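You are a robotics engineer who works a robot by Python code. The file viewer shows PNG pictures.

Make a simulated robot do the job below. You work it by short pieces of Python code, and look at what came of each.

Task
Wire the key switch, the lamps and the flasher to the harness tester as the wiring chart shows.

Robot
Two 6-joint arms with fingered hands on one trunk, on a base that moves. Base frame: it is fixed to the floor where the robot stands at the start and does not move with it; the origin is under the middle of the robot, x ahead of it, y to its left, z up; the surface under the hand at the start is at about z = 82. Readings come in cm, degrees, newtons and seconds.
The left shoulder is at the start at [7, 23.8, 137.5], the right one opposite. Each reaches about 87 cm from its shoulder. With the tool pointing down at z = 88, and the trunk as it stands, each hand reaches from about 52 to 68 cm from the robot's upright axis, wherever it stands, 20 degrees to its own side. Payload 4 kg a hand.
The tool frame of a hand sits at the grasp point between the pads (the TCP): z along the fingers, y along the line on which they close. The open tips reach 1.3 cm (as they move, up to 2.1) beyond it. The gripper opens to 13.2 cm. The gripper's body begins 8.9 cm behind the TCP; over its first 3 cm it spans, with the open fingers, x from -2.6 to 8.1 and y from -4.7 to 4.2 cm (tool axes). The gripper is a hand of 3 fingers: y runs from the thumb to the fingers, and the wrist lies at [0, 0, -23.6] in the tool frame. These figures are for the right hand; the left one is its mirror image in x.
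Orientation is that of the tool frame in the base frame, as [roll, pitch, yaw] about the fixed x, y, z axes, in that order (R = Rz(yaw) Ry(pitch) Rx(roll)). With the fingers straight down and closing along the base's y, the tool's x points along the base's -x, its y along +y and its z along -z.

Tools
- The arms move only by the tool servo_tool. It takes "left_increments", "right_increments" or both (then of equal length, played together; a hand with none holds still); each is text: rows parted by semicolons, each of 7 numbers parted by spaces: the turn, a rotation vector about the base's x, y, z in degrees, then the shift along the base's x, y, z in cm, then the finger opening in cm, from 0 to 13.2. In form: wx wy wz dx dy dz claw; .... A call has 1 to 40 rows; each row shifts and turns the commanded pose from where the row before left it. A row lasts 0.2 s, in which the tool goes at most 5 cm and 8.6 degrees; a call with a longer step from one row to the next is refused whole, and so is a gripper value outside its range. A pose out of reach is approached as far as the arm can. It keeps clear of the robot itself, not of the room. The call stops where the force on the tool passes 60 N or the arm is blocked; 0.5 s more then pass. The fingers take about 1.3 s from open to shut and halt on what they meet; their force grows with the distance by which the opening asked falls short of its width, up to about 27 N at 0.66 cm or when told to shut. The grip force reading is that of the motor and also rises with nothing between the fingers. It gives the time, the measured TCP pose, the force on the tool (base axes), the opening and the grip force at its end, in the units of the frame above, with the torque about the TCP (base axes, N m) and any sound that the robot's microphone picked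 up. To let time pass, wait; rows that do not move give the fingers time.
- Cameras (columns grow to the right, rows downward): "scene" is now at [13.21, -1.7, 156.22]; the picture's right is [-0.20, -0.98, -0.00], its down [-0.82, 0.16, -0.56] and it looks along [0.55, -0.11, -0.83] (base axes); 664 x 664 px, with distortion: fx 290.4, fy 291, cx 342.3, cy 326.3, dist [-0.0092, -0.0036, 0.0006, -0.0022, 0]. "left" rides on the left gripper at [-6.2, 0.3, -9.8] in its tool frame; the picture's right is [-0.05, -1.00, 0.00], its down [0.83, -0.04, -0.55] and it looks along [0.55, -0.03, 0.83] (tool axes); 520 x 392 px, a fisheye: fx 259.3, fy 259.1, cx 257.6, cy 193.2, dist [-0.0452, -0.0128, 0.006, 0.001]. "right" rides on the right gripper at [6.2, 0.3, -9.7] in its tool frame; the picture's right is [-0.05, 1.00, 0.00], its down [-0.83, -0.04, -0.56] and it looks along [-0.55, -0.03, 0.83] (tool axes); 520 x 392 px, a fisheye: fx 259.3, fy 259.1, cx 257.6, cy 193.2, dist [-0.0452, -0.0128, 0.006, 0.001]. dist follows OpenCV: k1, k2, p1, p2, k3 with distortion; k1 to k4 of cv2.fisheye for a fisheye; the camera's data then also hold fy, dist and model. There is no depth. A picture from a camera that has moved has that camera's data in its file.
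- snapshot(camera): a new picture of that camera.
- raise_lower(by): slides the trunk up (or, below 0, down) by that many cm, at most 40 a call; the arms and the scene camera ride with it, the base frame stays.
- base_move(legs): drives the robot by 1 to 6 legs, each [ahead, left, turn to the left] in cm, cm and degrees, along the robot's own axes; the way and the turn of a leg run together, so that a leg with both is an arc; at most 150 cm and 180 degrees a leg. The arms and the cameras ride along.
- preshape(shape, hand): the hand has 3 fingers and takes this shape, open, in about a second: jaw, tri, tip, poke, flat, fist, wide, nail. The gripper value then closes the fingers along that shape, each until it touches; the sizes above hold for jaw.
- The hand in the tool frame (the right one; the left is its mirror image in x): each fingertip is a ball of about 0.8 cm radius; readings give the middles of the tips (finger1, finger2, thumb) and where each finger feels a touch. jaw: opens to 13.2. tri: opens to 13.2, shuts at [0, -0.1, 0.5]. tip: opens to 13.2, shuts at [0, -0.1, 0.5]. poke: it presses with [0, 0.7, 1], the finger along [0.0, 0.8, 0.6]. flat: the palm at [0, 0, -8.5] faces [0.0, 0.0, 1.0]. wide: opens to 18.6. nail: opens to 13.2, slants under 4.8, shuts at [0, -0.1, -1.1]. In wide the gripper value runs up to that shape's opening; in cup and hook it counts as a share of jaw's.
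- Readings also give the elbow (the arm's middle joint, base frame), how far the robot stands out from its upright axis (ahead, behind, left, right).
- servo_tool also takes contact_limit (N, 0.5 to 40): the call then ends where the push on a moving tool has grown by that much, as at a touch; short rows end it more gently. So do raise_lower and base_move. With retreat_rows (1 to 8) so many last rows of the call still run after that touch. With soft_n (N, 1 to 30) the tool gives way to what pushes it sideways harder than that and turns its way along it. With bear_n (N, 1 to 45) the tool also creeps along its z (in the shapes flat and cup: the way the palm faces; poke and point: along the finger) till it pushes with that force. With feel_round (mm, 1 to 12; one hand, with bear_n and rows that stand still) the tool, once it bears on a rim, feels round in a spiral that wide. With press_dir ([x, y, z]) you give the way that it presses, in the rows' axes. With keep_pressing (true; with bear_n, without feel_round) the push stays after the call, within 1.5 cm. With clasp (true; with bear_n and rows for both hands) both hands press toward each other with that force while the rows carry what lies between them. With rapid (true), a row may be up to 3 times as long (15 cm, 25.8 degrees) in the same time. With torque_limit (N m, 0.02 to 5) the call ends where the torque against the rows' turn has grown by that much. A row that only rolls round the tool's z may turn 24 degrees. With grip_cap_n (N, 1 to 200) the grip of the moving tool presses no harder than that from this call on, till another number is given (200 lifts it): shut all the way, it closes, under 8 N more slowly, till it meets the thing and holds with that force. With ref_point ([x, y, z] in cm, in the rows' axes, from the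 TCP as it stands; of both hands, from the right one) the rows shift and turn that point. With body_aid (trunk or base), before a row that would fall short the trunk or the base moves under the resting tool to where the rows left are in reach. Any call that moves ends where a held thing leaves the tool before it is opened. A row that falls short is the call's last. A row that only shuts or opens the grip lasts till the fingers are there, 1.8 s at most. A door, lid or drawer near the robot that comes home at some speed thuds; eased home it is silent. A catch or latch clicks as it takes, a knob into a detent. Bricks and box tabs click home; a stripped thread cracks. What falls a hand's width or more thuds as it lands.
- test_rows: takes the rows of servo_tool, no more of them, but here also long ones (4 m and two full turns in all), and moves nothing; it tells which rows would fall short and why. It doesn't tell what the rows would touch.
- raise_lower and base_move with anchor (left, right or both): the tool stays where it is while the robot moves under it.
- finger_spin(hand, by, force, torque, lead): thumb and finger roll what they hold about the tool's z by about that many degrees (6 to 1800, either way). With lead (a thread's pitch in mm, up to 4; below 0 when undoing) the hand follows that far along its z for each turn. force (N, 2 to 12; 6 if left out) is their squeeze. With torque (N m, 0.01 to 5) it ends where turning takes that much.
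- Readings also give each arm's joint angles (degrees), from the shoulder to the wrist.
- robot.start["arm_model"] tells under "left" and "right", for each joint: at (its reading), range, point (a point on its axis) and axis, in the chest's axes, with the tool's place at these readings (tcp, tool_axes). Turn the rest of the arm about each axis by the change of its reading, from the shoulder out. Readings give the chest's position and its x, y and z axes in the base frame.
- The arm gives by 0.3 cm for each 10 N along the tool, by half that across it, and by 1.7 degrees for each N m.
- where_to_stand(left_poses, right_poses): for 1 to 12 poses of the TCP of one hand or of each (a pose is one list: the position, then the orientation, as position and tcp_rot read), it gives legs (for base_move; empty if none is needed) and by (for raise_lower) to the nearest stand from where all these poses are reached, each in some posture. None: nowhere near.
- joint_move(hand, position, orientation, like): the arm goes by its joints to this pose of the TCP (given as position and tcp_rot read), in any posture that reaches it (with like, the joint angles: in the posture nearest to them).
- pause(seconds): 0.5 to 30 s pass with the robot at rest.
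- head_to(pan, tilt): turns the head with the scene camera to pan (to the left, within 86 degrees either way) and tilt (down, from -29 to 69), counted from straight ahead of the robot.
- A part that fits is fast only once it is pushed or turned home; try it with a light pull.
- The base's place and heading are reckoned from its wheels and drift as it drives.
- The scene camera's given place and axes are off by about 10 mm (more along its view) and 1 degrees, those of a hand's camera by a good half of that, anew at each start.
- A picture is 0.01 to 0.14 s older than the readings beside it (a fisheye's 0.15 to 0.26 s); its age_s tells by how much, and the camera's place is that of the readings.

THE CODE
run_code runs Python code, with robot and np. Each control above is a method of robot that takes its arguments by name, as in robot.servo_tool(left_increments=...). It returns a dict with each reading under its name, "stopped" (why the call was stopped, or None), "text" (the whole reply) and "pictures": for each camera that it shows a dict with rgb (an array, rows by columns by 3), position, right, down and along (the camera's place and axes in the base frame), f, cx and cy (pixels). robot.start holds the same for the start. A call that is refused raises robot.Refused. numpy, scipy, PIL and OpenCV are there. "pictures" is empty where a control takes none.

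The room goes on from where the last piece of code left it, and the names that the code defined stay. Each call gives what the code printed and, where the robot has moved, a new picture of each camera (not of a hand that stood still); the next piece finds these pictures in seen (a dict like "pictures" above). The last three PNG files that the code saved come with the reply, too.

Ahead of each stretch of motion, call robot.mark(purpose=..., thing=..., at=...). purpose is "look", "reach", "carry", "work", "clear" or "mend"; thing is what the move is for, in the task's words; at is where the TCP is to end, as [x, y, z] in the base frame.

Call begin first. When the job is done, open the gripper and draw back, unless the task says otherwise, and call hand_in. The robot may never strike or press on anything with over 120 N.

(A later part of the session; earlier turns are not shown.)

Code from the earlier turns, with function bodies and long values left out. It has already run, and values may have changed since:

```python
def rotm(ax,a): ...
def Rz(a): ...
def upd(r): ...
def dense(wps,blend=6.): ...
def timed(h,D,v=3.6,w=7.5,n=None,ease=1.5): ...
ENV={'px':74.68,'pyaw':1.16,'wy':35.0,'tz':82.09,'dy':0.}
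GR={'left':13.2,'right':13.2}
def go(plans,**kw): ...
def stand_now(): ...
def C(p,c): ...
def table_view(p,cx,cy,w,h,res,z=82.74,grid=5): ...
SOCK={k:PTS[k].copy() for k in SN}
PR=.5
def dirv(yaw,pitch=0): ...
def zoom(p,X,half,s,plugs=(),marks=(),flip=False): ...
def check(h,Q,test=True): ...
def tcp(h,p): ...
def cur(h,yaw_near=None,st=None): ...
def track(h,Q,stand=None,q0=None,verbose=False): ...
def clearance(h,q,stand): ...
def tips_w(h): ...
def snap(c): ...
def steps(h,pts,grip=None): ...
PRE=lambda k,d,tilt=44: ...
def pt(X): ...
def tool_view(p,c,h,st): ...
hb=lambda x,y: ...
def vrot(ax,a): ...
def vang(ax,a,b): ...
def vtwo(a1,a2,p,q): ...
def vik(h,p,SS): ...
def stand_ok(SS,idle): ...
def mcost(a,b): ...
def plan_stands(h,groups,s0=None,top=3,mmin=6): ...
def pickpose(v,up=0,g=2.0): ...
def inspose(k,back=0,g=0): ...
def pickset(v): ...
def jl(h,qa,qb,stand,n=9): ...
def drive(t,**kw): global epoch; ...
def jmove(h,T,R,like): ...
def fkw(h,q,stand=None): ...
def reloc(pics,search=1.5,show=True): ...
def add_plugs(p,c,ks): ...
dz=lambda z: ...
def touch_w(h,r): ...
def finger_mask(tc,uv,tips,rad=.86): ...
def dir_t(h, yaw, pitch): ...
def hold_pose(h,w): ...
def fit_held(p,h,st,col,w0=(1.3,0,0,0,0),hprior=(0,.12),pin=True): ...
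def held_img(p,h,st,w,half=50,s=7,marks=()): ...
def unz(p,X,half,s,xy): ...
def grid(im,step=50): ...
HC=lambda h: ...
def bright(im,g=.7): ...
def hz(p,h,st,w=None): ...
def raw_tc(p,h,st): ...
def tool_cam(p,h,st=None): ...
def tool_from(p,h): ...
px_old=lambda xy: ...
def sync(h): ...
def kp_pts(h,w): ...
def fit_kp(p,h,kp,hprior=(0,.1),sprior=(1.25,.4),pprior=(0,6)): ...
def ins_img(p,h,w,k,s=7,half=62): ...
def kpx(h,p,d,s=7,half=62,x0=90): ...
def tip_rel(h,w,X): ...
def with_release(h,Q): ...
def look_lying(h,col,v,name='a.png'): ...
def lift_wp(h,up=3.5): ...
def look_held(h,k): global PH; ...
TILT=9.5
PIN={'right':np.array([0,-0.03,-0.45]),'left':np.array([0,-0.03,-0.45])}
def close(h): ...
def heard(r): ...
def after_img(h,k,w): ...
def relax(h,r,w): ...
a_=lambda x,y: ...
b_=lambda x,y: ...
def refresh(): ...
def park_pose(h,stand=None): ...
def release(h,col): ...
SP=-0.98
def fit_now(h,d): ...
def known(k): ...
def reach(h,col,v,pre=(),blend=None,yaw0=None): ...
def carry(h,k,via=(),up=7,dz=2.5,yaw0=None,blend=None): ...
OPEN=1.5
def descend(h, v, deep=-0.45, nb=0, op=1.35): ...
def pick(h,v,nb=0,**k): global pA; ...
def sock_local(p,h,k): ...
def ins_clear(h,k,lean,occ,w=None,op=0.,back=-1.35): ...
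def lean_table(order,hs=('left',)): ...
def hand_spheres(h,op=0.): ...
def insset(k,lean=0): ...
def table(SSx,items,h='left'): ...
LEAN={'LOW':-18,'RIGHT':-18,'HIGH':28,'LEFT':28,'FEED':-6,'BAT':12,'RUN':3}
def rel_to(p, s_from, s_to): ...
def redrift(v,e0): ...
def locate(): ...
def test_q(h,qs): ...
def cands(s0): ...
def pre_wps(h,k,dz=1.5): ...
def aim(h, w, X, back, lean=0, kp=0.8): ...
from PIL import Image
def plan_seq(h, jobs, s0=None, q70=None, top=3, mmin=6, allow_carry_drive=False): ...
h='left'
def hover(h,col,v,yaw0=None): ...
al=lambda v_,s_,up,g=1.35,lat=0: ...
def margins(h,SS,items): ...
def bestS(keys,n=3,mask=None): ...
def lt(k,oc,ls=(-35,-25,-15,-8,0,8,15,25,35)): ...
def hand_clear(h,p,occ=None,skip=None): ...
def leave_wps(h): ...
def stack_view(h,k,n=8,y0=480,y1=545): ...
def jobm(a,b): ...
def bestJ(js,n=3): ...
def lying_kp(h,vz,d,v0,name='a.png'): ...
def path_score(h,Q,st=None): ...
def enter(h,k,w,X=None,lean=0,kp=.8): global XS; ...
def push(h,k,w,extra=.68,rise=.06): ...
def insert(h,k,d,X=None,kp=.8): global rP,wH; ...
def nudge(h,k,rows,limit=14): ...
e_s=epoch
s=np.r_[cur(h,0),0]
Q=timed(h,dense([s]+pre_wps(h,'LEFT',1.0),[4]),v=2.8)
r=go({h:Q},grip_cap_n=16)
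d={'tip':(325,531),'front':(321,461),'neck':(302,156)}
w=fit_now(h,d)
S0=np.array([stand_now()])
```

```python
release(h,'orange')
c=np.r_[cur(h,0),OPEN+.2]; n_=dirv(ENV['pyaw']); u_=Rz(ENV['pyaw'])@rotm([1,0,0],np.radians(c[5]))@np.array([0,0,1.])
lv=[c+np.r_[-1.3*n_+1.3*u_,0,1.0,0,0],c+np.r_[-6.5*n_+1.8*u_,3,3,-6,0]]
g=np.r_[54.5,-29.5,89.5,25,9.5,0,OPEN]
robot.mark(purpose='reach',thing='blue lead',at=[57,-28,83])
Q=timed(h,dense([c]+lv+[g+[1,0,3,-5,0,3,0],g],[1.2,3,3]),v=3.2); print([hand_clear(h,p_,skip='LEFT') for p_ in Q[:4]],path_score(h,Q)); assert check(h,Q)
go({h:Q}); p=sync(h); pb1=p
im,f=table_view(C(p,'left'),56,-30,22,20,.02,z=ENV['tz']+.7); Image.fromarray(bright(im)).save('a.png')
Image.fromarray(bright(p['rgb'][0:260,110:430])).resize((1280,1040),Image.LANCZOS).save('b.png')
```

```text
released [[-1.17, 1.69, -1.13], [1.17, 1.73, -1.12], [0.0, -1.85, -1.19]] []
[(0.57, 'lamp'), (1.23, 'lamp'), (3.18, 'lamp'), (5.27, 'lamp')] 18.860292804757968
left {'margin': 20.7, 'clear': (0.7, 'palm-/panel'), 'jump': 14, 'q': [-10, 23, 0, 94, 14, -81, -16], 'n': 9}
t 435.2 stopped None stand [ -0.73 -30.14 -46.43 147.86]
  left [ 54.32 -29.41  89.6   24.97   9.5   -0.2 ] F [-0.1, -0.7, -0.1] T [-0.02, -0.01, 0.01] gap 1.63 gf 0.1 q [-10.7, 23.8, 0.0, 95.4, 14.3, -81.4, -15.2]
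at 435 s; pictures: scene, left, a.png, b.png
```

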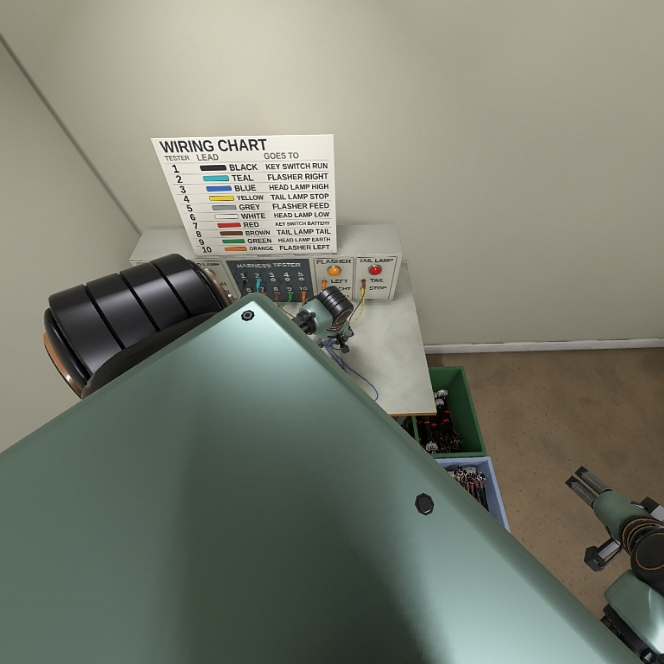

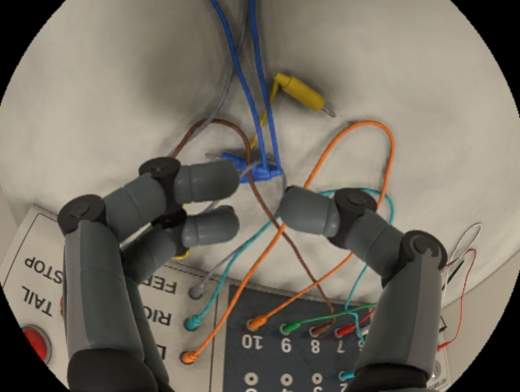

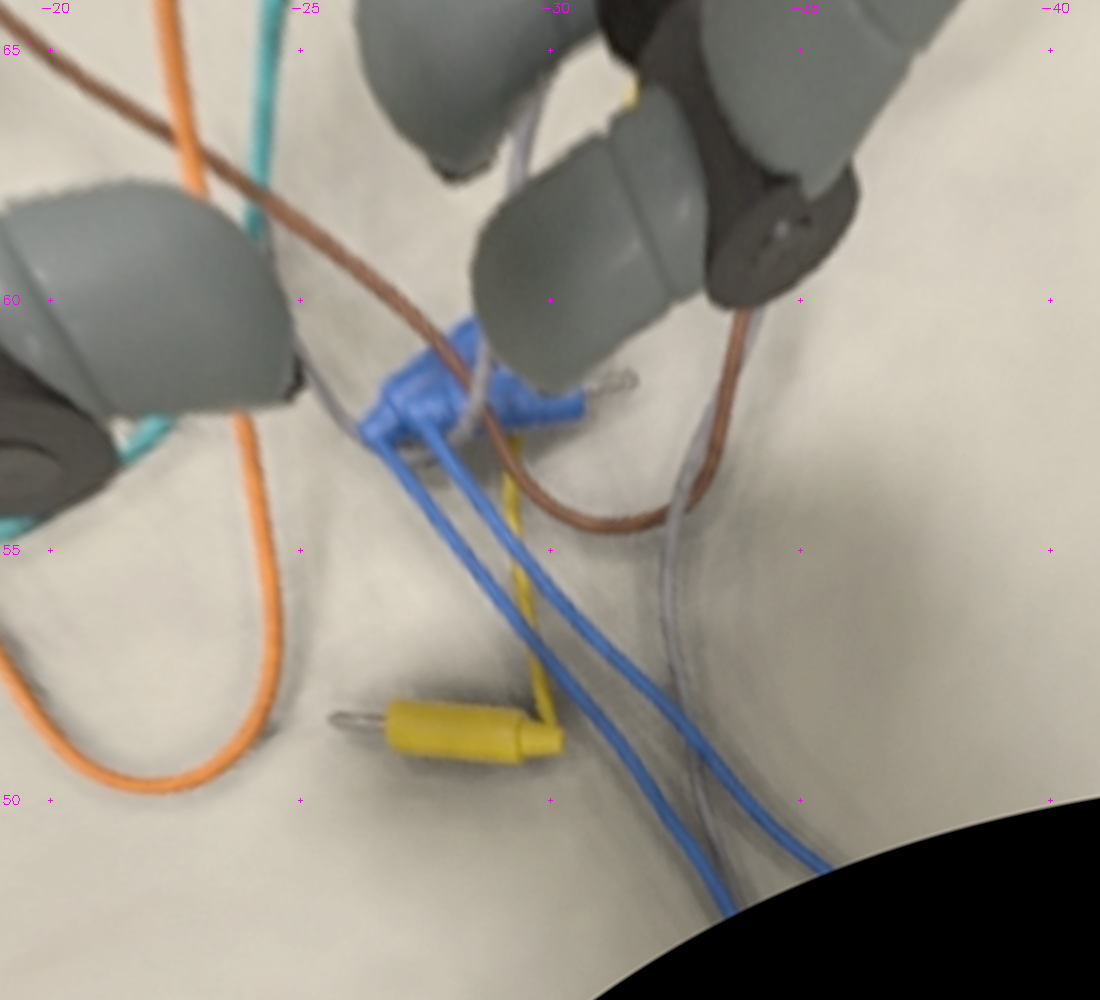

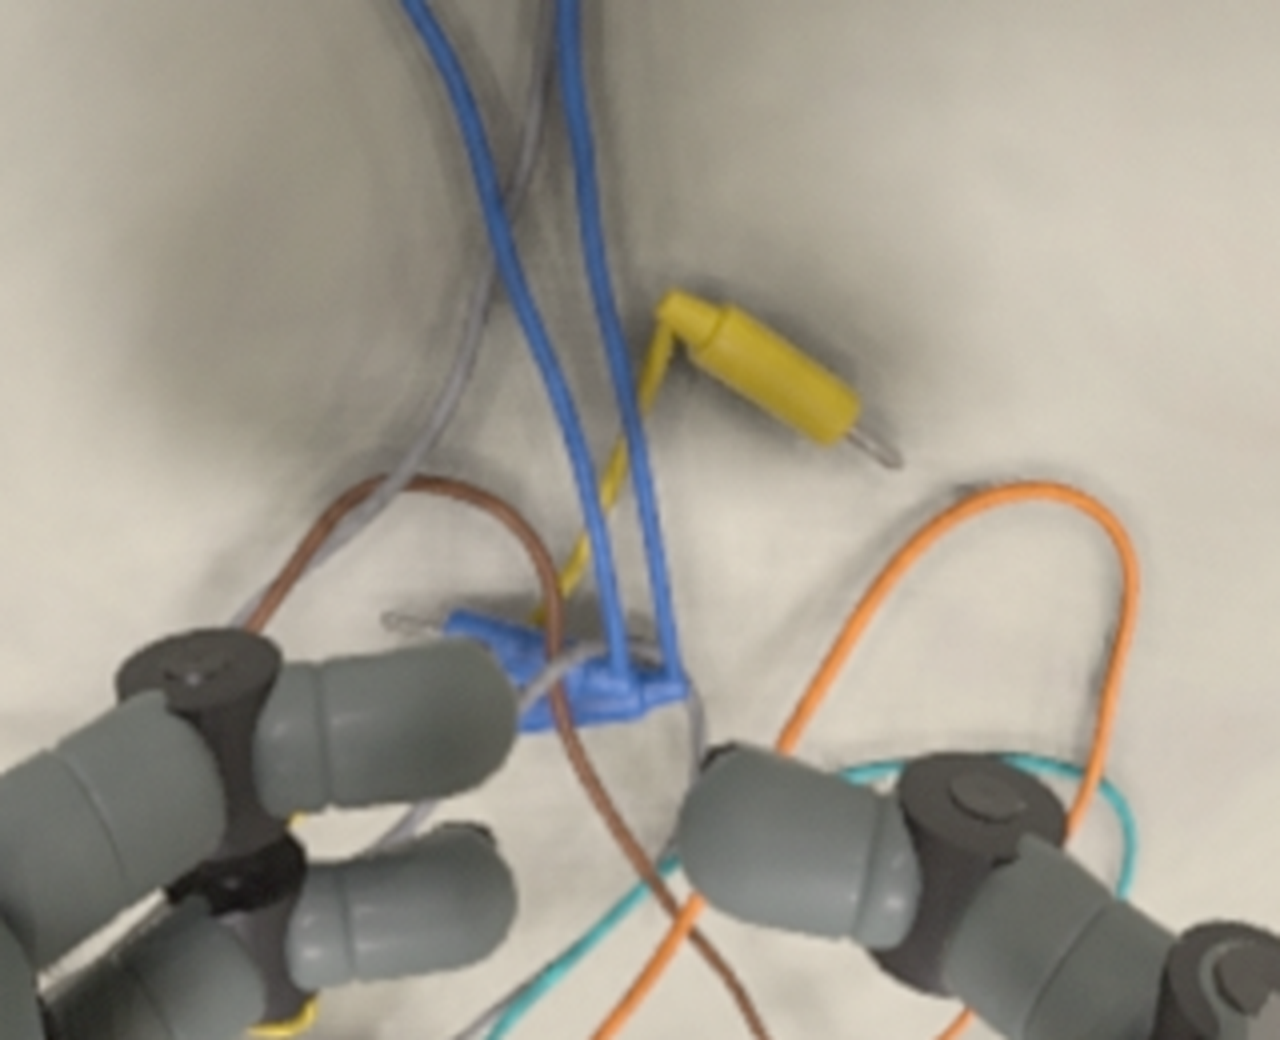

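```python
vc=redrift(np.array([45.6,-39.0,52.]),e_s); print(vc)
G=np.r_[vc[:2],82.25,vc[2],0,4,1.0]; print([vik(h,G+[0,0,z,0,0,0,0],np.array([stand_now()])) for z in(0,3)])
robot.mark(purpose='mend',thing='blue lead',at=tcp(h,G).tolist())
s=np.r_[cur(h,25),GR[h]]; g=G+[0,0,3.3,0,2,-2,.4]
Q=timed(h,dense([s,g+[1,1,2,-3,2,0,0],g],[2]),v=3.0); print(path_score(h,Q)); assert check(h,Q)
go({h:Q}); p=sync(h); pb2=p
im,f=table_view(C(p,'left'),47,-36,20,20,.02,z=ENV['tz']+.15); Image.fromarray(bright(im)).save('a.png')
Image.fromarray(bright(np.array(Image.fromarray(p['rgb']).resize((1300,980),Image.LANCZOS)))).save('b.png')
```

```text
[ 45.62 -38.28  51.32]
[(array([25.91]), array([[ -1.89,   6.27,  -0.  ,  78.11,   6.85, -80.42,   6.34]])), (array([26.89]), array([[ -3.47,   6.92,  -0.  ,  85.38,   7.43, -86.07,   7.14]]))]
25.068741869655554
left {'margin': 16.6, 'clear': (6.2, 'fin/table'), 'jump': 5, 'q': [-4, 6, 0, 86, 4, -85, 8], 'n': 7}
t 437.0 stopped None stand [ -0.76 -30.17 -46.43 147.86]
  left [ 45.44 -38.28  85.46  51.48   2.3    2.  ] F [-0.1, 0.5, 0.2] T [0.0, 0.02, -0.02] gap 1.55 gf 0.0 q [-4.8, 5.2, 0.0, 87.4, 3.2, -84.9, 7.8]
at 437 s; pictures: scene, left, a.png, b.png
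```

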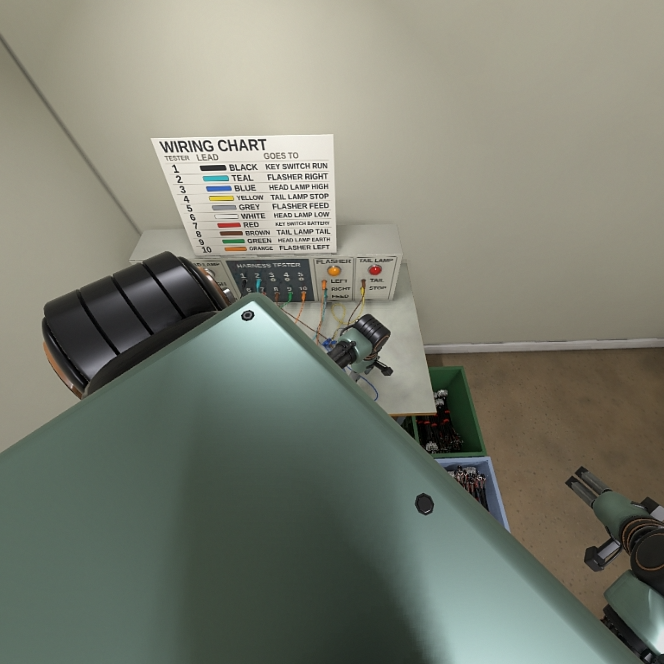

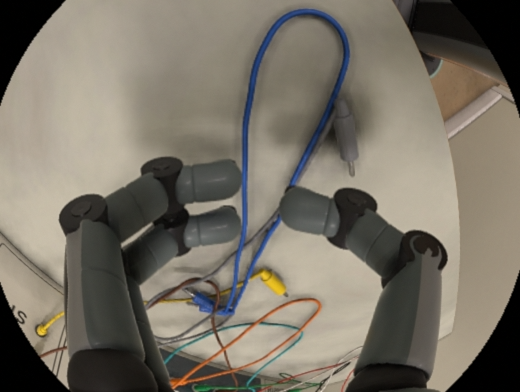

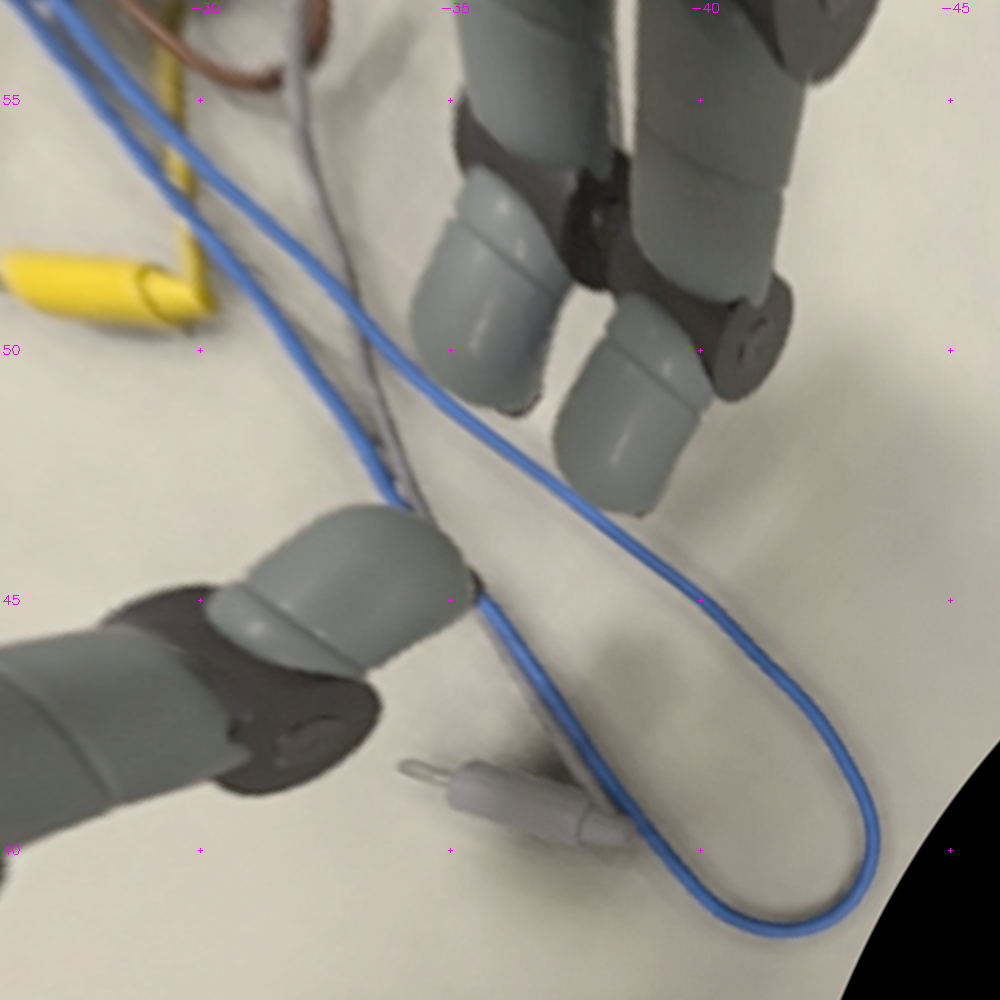

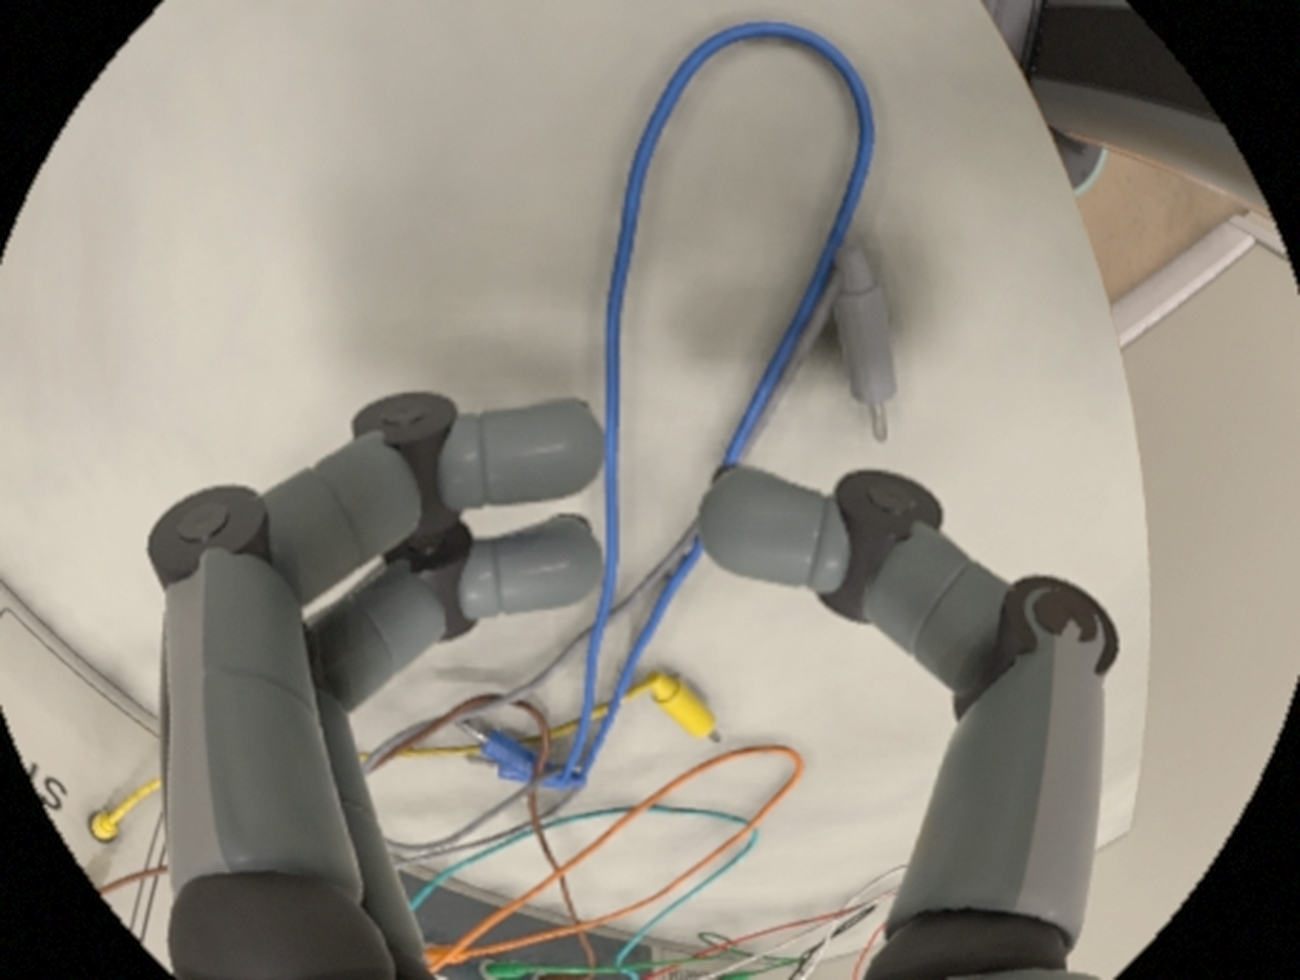

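```python
G=np.r_[45.8,-38.98,82.25,52,0,4,1.0]
Q=steps(h,[G+[0,0,z,0,0,0,o] for z,o in((2.3,.25),(1.3,.1),(.5,0),(0,0),(-.25,0),(-.3,0))])
r=go({h:Q}); p=sync(h); print(cur(h,53),tips_w(h)[:,2],touch_w(h,r)); im0=bright(p['rgb'][130:270,170:370])
assert r[h+'_force'][2]<12 and tips_w(h)[:,2].max()<83.15
r=upd(robot.servo_tool(left_increments='0 0 0 0 0 0 0',grip_cap_n=6)); GR[h]=0; p=sync(h); print(r['left_fingertips'],r['left_force'],r['left_gripper_force'],touch_w(h,r),tips_w(h)[:,2])
Image.fromarray(np.hstack([im0,bright(p['rgb'][130:270,170:370])])).resize((1400,490),Image.LANCZOS).save('a.png')
c=np.r_[cur(h,52),0]
for top in([54,-28,106,50,0,0,0],[54,-28,106,50,12,0,0]):
    Q=timed(h,dense([c,c+[0,0,2.5,0,0,0,0],[50.5,-32.5,95,51,top[4]/2,1,0],top],[1.5,5]),v=2.2); print(path_score(h,Q),track(h,Q))
```

```text
t 438.6 stopped None stand [ -0.69 -30.2  -46.43 147.7 ]
  left [ 45.74 -39.28  82.19  51.67  -0.4    3.7 ] F [0.5, 1.3, 5.8] T [-0.04, -0.03, 0.03] gap 0.93 gf 0.0 q [-0.3, 5.5, 0.0, 76.0, 6.5, -79.5, 6.7]
[ 45.9  -39.05  82.02  51.81  -0.36   3.74] [82.68 82.69 82.86] [[46.0, -40.88, 82.06], [47.46, -39.19, 82.09], None]
[[-1.27, 0.37, -1.05], [1.24, 0.34, -1.03], [-0.01, -0.61, -1.11]] [1.1, -0.2, 8.3] 2.7 [[45.5, -40.28, 82.1], [46.88, -38.7, 82.05], [46.03, -39.1, 82.08]] [82.8  82.77 82.92]
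18.434757711243833 {'margin': 17.0, 'clear': (3.4, 'fin/table'), 'jump': 7, 'q': [-14, 58, 0, 116, 55, -91, 29], 'n': 15}
6.667842199734295 {'margin': 6.5, 'clear': (3.4, 'fin/table'), 'jump': 5, 'q': [-9, 41, 0, 119, 31, -108, 23], 'n': 15}
at 440 s; pictures: scene, left, a.png
```

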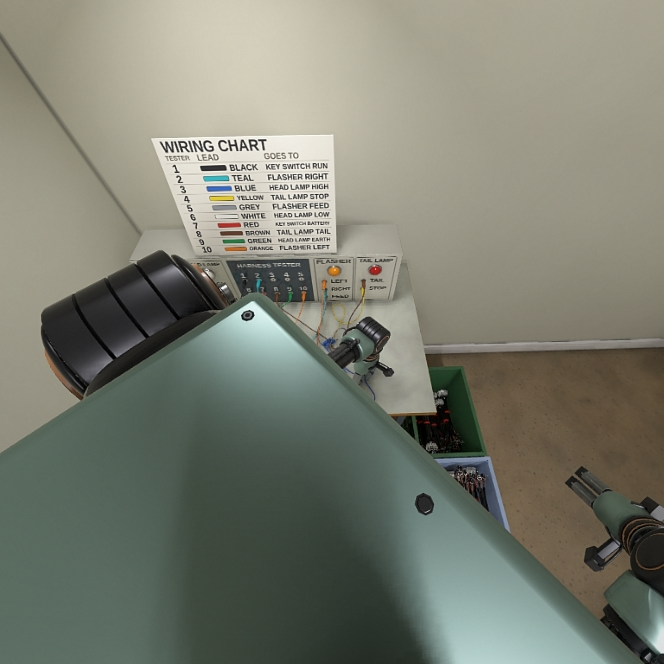

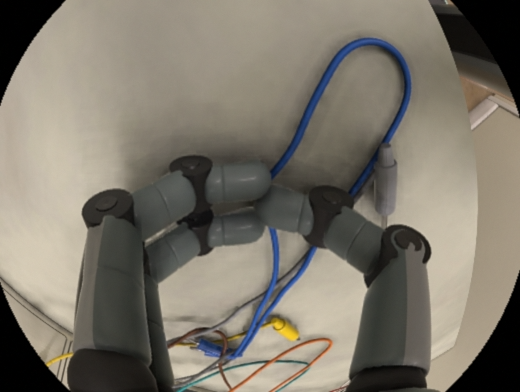

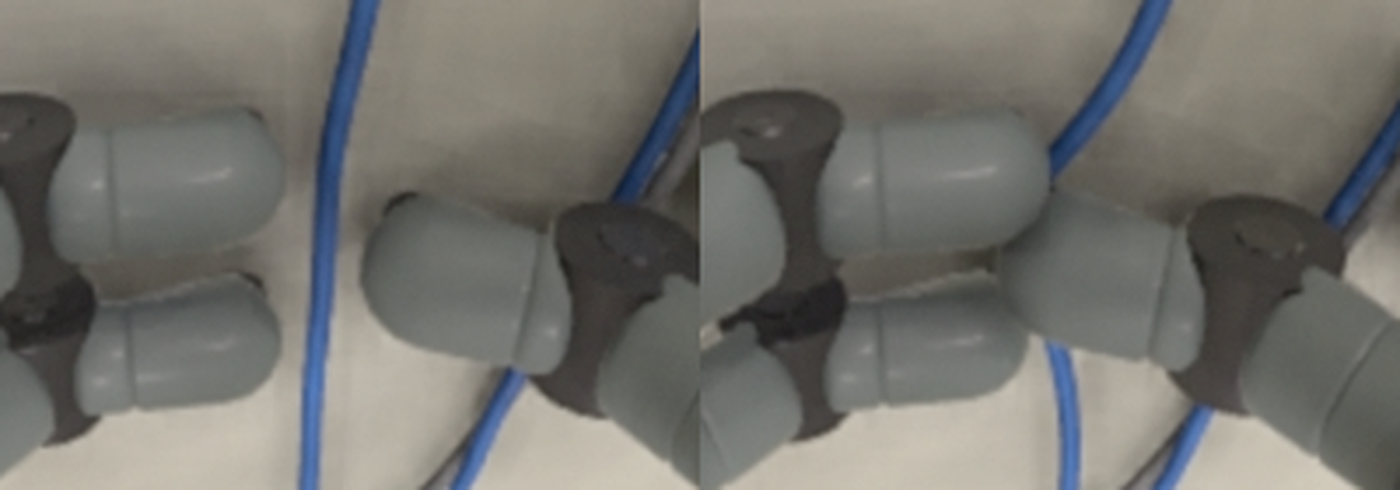

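```python
import inspect,time
h='left'
print(cur(h,52))
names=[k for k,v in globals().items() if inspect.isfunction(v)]
print(names)
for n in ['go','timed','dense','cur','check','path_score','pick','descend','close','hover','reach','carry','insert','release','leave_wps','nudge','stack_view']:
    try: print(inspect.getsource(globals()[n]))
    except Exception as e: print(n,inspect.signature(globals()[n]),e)
```

```text
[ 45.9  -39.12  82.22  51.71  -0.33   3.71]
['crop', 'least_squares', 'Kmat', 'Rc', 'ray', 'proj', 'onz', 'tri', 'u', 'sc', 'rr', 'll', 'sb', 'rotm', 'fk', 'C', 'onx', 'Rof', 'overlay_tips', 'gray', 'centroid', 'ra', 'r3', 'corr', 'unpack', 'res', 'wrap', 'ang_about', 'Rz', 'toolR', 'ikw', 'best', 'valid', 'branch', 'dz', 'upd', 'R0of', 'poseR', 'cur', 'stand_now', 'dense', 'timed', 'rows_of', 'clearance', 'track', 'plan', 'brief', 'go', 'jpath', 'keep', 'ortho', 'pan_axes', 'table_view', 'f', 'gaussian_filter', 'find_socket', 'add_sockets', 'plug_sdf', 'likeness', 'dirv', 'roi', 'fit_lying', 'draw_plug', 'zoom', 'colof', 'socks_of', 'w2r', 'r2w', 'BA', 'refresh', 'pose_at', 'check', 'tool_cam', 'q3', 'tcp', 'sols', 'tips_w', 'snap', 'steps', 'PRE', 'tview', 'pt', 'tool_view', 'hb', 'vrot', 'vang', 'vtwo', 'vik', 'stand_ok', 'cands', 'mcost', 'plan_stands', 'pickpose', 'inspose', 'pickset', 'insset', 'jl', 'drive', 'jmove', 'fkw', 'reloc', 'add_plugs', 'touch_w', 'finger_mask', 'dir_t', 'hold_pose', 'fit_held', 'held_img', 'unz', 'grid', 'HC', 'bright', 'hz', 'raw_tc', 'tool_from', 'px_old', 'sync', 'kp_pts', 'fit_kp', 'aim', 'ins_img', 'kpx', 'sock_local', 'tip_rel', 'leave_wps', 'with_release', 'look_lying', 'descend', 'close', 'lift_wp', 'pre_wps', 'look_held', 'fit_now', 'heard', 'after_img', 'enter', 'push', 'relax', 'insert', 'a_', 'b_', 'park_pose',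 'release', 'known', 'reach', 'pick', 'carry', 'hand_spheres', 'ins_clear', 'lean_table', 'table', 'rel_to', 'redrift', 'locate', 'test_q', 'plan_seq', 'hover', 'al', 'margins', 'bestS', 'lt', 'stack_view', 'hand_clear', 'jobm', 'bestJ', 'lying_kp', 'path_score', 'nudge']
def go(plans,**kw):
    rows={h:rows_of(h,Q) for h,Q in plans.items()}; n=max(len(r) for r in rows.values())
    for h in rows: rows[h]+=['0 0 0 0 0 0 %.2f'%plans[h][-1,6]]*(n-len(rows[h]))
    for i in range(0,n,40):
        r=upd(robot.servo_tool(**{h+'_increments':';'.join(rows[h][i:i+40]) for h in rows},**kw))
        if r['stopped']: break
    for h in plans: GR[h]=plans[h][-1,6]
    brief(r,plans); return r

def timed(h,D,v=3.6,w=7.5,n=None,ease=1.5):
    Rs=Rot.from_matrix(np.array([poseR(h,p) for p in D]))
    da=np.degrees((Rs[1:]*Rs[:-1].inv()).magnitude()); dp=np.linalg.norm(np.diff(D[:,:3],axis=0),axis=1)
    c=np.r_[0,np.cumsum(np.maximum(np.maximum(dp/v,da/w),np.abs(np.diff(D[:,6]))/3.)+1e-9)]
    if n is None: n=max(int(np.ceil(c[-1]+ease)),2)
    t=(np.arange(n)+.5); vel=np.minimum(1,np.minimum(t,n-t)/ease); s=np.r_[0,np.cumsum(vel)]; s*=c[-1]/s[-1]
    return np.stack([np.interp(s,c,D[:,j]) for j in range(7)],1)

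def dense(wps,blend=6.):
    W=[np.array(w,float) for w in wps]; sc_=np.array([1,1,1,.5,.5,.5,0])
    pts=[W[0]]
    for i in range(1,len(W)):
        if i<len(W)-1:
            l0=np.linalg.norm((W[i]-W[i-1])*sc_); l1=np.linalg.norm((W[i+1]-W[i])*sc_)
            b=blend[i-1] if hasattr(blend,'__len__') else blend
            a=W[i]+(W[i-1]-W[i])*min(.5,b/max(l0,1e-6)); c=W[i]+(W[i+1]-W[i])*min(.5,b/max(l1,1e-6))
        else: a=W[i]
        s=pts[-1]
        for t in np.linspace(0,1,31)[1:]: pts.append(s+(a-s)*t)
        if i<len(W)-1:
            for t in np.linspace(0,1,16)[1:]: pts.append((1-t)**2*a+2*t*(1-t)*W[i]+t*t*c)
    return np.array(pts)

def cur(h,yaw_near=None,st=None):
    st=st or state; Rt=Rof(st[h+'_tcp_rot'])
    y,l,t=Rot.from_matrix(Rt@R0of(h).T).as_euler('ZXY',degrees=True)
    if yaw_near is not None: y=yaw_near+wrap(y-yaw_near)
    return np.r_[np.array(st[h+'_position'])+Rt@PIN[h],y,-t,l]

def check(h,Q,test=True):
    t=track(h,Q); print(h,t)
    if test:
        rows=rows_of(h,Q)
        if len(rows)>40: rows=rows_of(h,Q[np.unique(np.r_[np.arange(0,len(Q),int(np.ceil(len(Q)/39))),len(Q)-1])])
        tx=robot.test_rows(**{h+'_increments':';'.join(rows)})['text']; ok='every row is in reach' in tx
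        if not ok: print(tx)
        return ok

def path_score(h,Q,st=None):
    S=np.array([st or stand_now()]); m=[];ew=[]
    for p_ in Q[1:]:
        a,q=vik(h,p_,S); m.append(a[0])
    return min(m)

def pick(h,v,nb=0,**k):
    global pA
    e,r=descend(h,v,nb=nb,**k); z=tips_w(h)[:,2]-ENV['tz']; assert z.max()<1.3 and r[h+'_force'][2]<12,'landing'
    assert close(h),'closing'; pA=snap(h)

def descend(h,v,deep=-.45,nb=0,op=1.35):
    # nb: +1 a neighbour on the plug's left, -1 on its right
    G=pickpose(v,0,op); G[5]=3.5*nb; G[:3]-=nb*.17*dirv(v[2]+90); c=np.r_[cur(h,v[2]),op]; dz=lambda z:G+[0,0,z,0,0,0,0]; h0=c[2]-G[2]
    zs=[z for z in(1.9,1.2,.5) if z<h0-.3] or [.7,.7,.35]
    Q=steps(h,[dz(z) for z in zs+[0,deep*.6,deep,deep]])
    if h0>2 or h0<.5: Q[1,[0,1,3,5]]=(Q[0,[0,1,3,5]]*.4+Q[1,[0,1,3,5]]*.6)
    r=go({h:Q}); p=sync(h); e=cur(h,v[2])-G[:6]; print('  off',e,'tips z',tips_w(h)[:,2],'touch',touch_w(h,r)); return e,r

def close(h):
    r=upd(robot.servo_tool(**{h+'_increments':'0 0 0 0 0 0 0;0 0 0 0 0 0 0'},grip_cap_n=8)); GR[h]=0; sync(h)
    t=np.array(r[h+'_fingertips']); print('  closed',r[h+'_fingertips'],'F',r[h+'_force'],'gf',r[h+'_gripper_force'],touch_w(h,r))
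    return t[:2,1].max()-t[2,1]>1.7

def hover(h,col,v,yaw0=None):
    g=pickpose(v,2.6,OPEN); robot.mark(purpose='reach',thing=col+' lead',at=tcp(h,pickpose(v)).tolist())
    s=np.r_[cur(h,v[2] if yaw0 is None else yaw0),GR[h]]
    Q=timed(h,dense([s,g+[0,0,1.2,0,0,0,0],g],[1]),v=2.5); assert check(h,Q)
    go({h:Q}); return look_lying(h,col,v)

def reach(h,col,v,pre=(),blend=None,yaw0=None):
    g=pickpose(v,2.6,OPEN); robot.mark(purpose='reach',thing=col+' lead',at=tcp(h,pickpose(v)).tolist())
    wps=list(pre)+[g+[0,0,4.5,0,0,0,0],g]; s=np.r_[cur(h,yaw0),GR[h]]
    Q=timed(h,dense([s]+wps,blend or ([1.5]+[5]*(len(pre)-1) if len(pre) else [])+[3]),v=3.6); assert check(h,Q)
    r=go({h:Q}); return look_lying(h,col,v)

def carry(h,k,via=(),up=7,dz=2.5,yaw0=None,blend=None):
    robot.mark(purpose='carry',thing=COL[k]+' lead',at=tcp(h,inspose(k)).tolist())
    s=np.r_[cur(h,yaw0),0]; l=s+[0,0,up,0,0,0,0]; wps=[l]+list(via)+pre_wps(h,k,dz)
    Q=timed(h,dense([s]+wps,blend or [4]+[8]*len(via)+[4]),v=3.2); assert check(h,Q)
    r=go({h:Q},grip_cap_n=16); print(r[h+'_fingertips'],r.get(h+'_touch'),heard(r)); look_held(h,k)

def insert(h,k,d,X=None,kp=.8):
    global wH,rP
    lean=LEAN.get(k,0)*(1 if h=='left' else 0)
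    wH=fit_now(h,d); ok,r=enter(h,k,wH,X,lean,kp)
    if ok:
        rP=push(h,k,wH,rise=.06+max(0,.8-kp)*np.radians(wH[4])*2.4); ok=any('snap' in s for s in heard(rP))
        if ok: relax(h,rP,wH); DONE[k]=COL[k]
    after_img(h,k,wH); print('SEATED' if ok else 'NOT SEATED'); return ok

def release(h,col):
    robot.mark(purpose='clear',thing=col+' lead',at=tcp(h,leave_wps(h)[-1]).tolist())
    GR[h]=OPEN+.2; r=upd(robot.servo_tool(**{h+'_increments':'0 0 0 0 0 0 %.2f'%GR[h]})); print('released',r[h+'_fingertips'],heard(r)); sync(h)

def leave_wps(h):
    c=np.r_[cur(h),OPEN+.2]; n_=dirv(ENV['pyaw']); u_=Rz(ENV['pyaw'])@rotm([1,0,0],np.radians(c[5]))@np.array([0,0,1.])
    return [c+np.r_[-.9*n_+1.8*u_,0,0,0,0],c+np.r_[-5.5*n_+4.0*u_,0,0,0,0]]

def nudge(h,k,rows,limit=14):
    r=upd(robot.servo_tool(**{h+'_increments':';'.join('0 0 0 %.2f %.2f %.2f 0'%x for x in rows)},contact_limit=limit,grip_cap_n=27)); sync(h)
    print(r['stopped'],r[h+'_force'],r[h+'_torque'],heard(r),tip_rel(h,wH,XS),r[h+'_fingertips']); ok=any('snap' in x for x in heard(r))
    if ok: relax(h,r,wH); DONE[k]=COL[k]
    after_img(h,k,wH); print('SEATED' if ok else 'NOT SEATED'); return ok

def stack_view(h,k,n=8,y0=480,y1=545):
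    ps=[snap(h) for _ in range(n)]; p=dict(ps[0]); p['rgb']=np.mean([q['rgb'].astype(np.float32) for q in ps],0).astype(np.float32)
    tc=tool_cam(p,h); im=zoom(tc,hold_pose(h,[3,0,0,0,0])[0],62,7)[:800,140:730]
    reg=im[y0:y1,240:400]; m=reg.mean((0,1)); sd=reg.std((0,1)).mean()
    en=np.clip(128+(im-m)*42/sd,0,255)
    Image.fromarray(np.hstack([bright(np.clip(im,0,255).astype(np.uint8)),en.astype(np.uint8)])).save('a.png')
at 440 s; pictures: none, as the robot has not moved
```

```python
robot.mark(purpose='mend',thing='blue lead',at=tcp(h,np.array([54,-28,106,50,0,0,0.])).tolist())
c=np.r_[cur(h,52),0]; Q=timed(h,dense([c,c+[0,0,2.5,0,0,0,0],[50.5,-32.5,95,51,0,1,0],[54,-28,106,50,0,0,0]],[1.5,5]),v=2.2)
print(check(h,Q),len(Q))
r=go({h:Q}); print(r[h+'_force'],r[h+'_fingertips'],heard(r))
p=snap(h); Image.fromarray(bright(p['rgb'])).resize((1040,784),Image.BICUBIC).save('a.png')
```

```text
left {'margin': 17.0, 'clear': (3.4, 'fin/table'), 'jump': 7, 'q': [-14, 58, 0, 116, 55, -91, 29], 'n': 15}
True 16
t 443.4 stopped None stand [ -0.6  -29.94 -46.43 147.65]
  left [ 53.7  -28.05 105.68  50.3    0.3    0.2 ] F [-0.5, -0.7, -0.7] T [-0.05, 0.01, -0.01] gap 0.0 gf 5.8 q [-14.2, 56.6, 0.0, 116.9, 53.8, -91.6, 28.9]
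[-0.5, -0.7, -0.7] [[-1.22, 0.33, -1.11], [1.25, 0.41, -1.08], [-0.08, -0.59, -1.18]] []
at 443 s; pictures: scene, left, a.png
```

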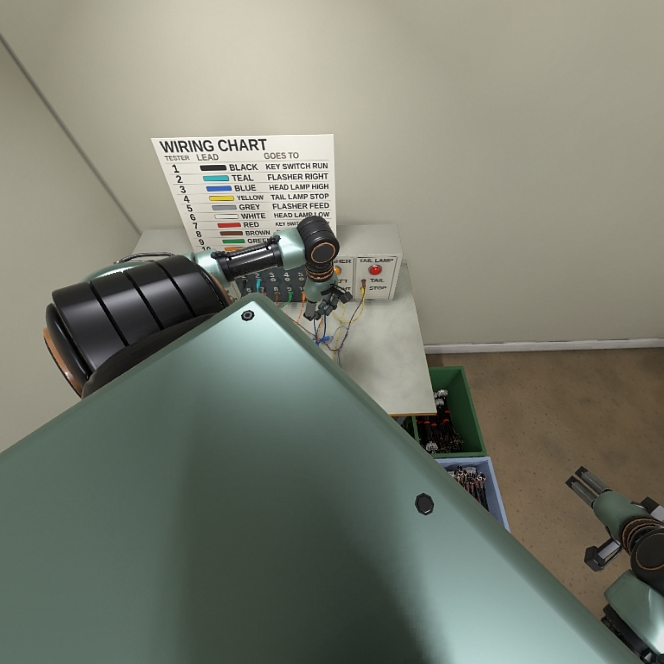

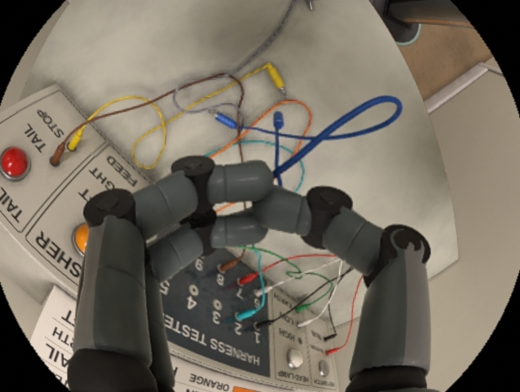

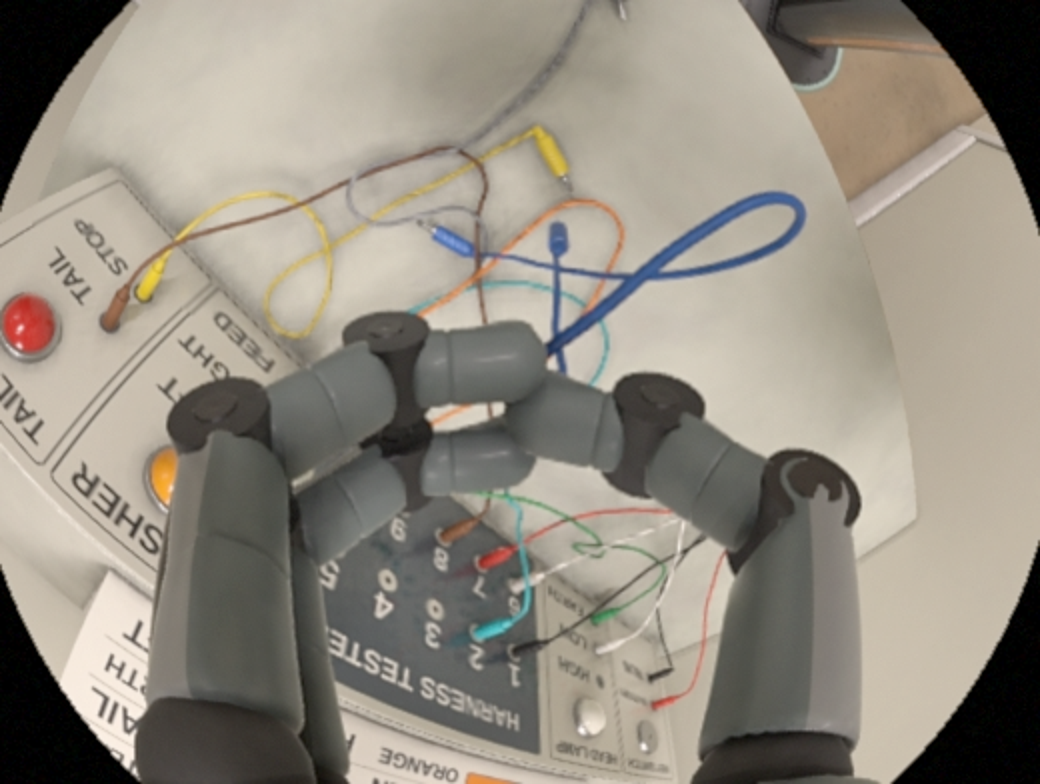

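```python
ps=[snap(h) for _ in range(6)]; p=dict(ps[0]); p['rgb']=np.mean([q['rgb'].astype(np.float32) for q in ps],0).astype(np.uint8)
im,f_=table_view(C(p,'left'),53,-30,40,40,0.04,z=82.5); Image.fromarray(bright(im)).save('a.png'); pH=p
s=snap('scene'); Image.fromarray(bright(s['rgb'][270:400,280:410])).resize((1040,1040),Image.BICUBIC).save('b.png'); sH=s
```

```text
at 445 s; pictures: a.png, b.png
```

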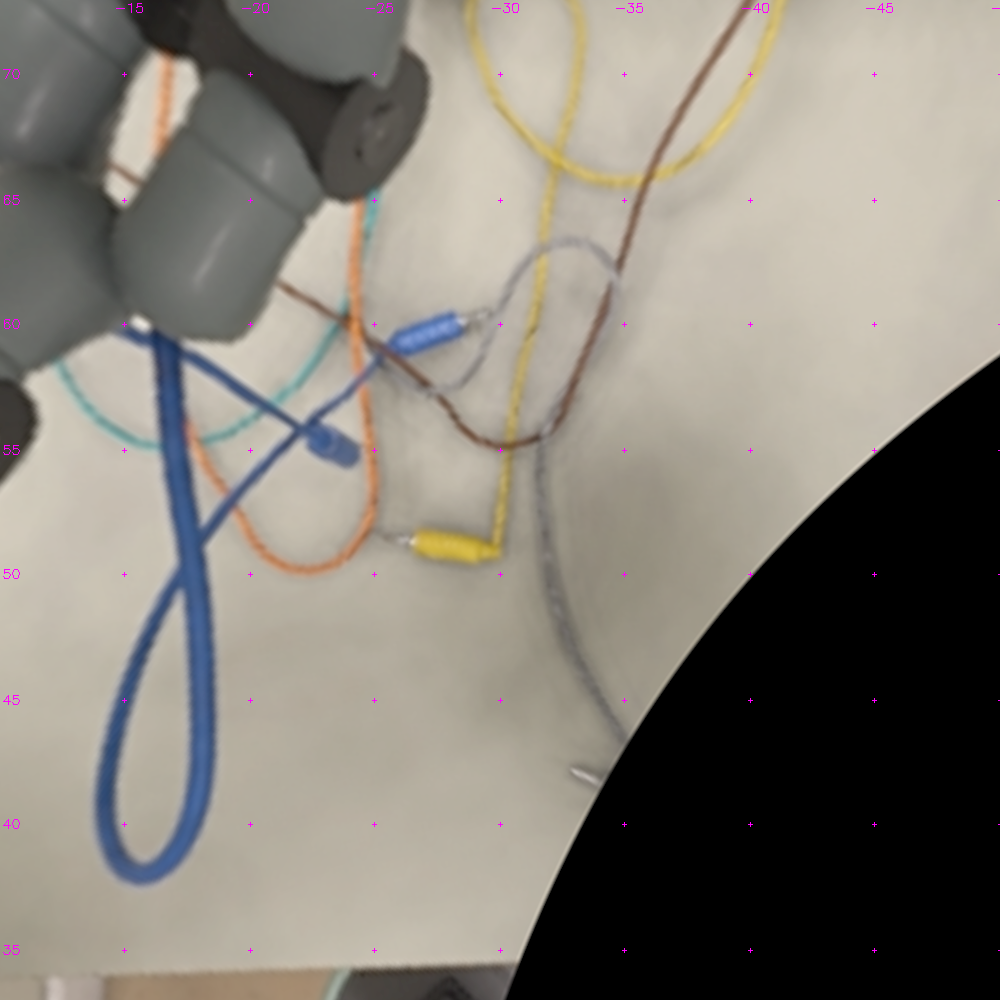

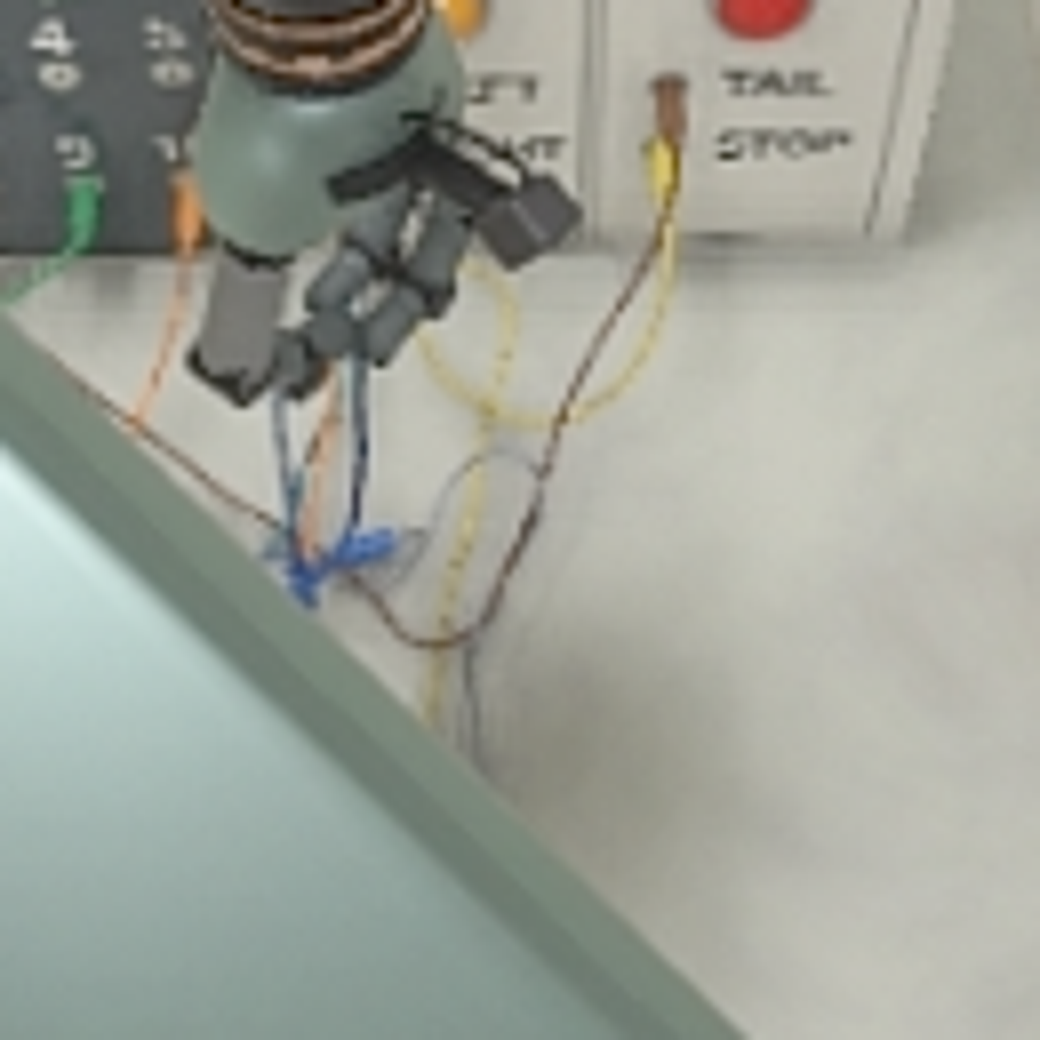

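```python
pc=C(pH,'left'); Image.fromarray(bright(zoom(pc,[59,-26.5,82.7],45,11))).save('a.png')
print(TILT,SP,PR,PIN,stand_now())
S=np.array([stand_now()])
for X in [(55,-26,119),(48,-15,119),(46,-5,119),(46,5,119),(42,-10,110),(42,-10,102),(40,-20,95)]:
    out=[]
    for yaw in (0,20,40,60,80):
        b=[]
        for tl in (-30,-15,0,15,30,45):
            for ln in (-45,-30,-15,0,15,30,45):
                a,q=vik(h,np.r_[X,yaw,tl,ln],S); b.append((round(float(a[0])-.15*abs(tl)-.15*abs(ln)),round(float(a[0])),tl,ln))
        out.append((yaw,max(b)[1:]))
    print(X,out)
```

```text
9.5 -0.98 0.5 {'right': array([ 0.  , -0.03, -0.45]), 'left': array([ 0.  , -0.03, -0.45])} (np.float64(-0.6041351066274068), np.float64(-29.943641209781575), np.float64(-46.43432372448043), np.float64(147.65))
(55, -26, 119) [(0, (10, 45, 45)), (20, (2, 30, 0)), (40, (18, -30, 15)), (60, (10, -30, 30)), (80, (23, 0, 15))]
(48, -15, 119) [(0, (-34, 15, 45)), (20, (-10, 45, 45)), (40, (-16, 0, 45)), (60, (-23, 30, 30)), (80, (-10, 30, 30))]
(46, -5, 119) [(0, (-99, 0, 0)), (20, (-99, 0, 0)), (40, (-99, 0, 0)), (60, (-99, 0, 0)), (80, (-99, 0, 0))]
(46, 5, 119) [(0, (-99, 0, 0)), (20, (-99, 0, 0)), (40, (-99, 0, 0)), (60, (-99, 0, 0)), (80, (-99, 0, 0))]
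(42, -10, 110) [(0, (2, 45, 45)), (20, (16, -30, 45)), (40, (-8, 30, 30)), (60, (8, 15, 45)), (80, (3, 45, -45))]
(42, -10, 102) [(0, (18, -15, 30)), (20, (24, -30, 30)), (40, (13, 45, 15)), (60, (23, -15, 45)), (80, (24, 0, 45))]
(40, -20, 95) [(0, (26, -15, 0)), (20, (27, -30, 0)), (40, (32, -15, 15)), (60, (33, -30, 30)), (80, (28, 0, 15))]
at 445 s; pictures: a.png
```

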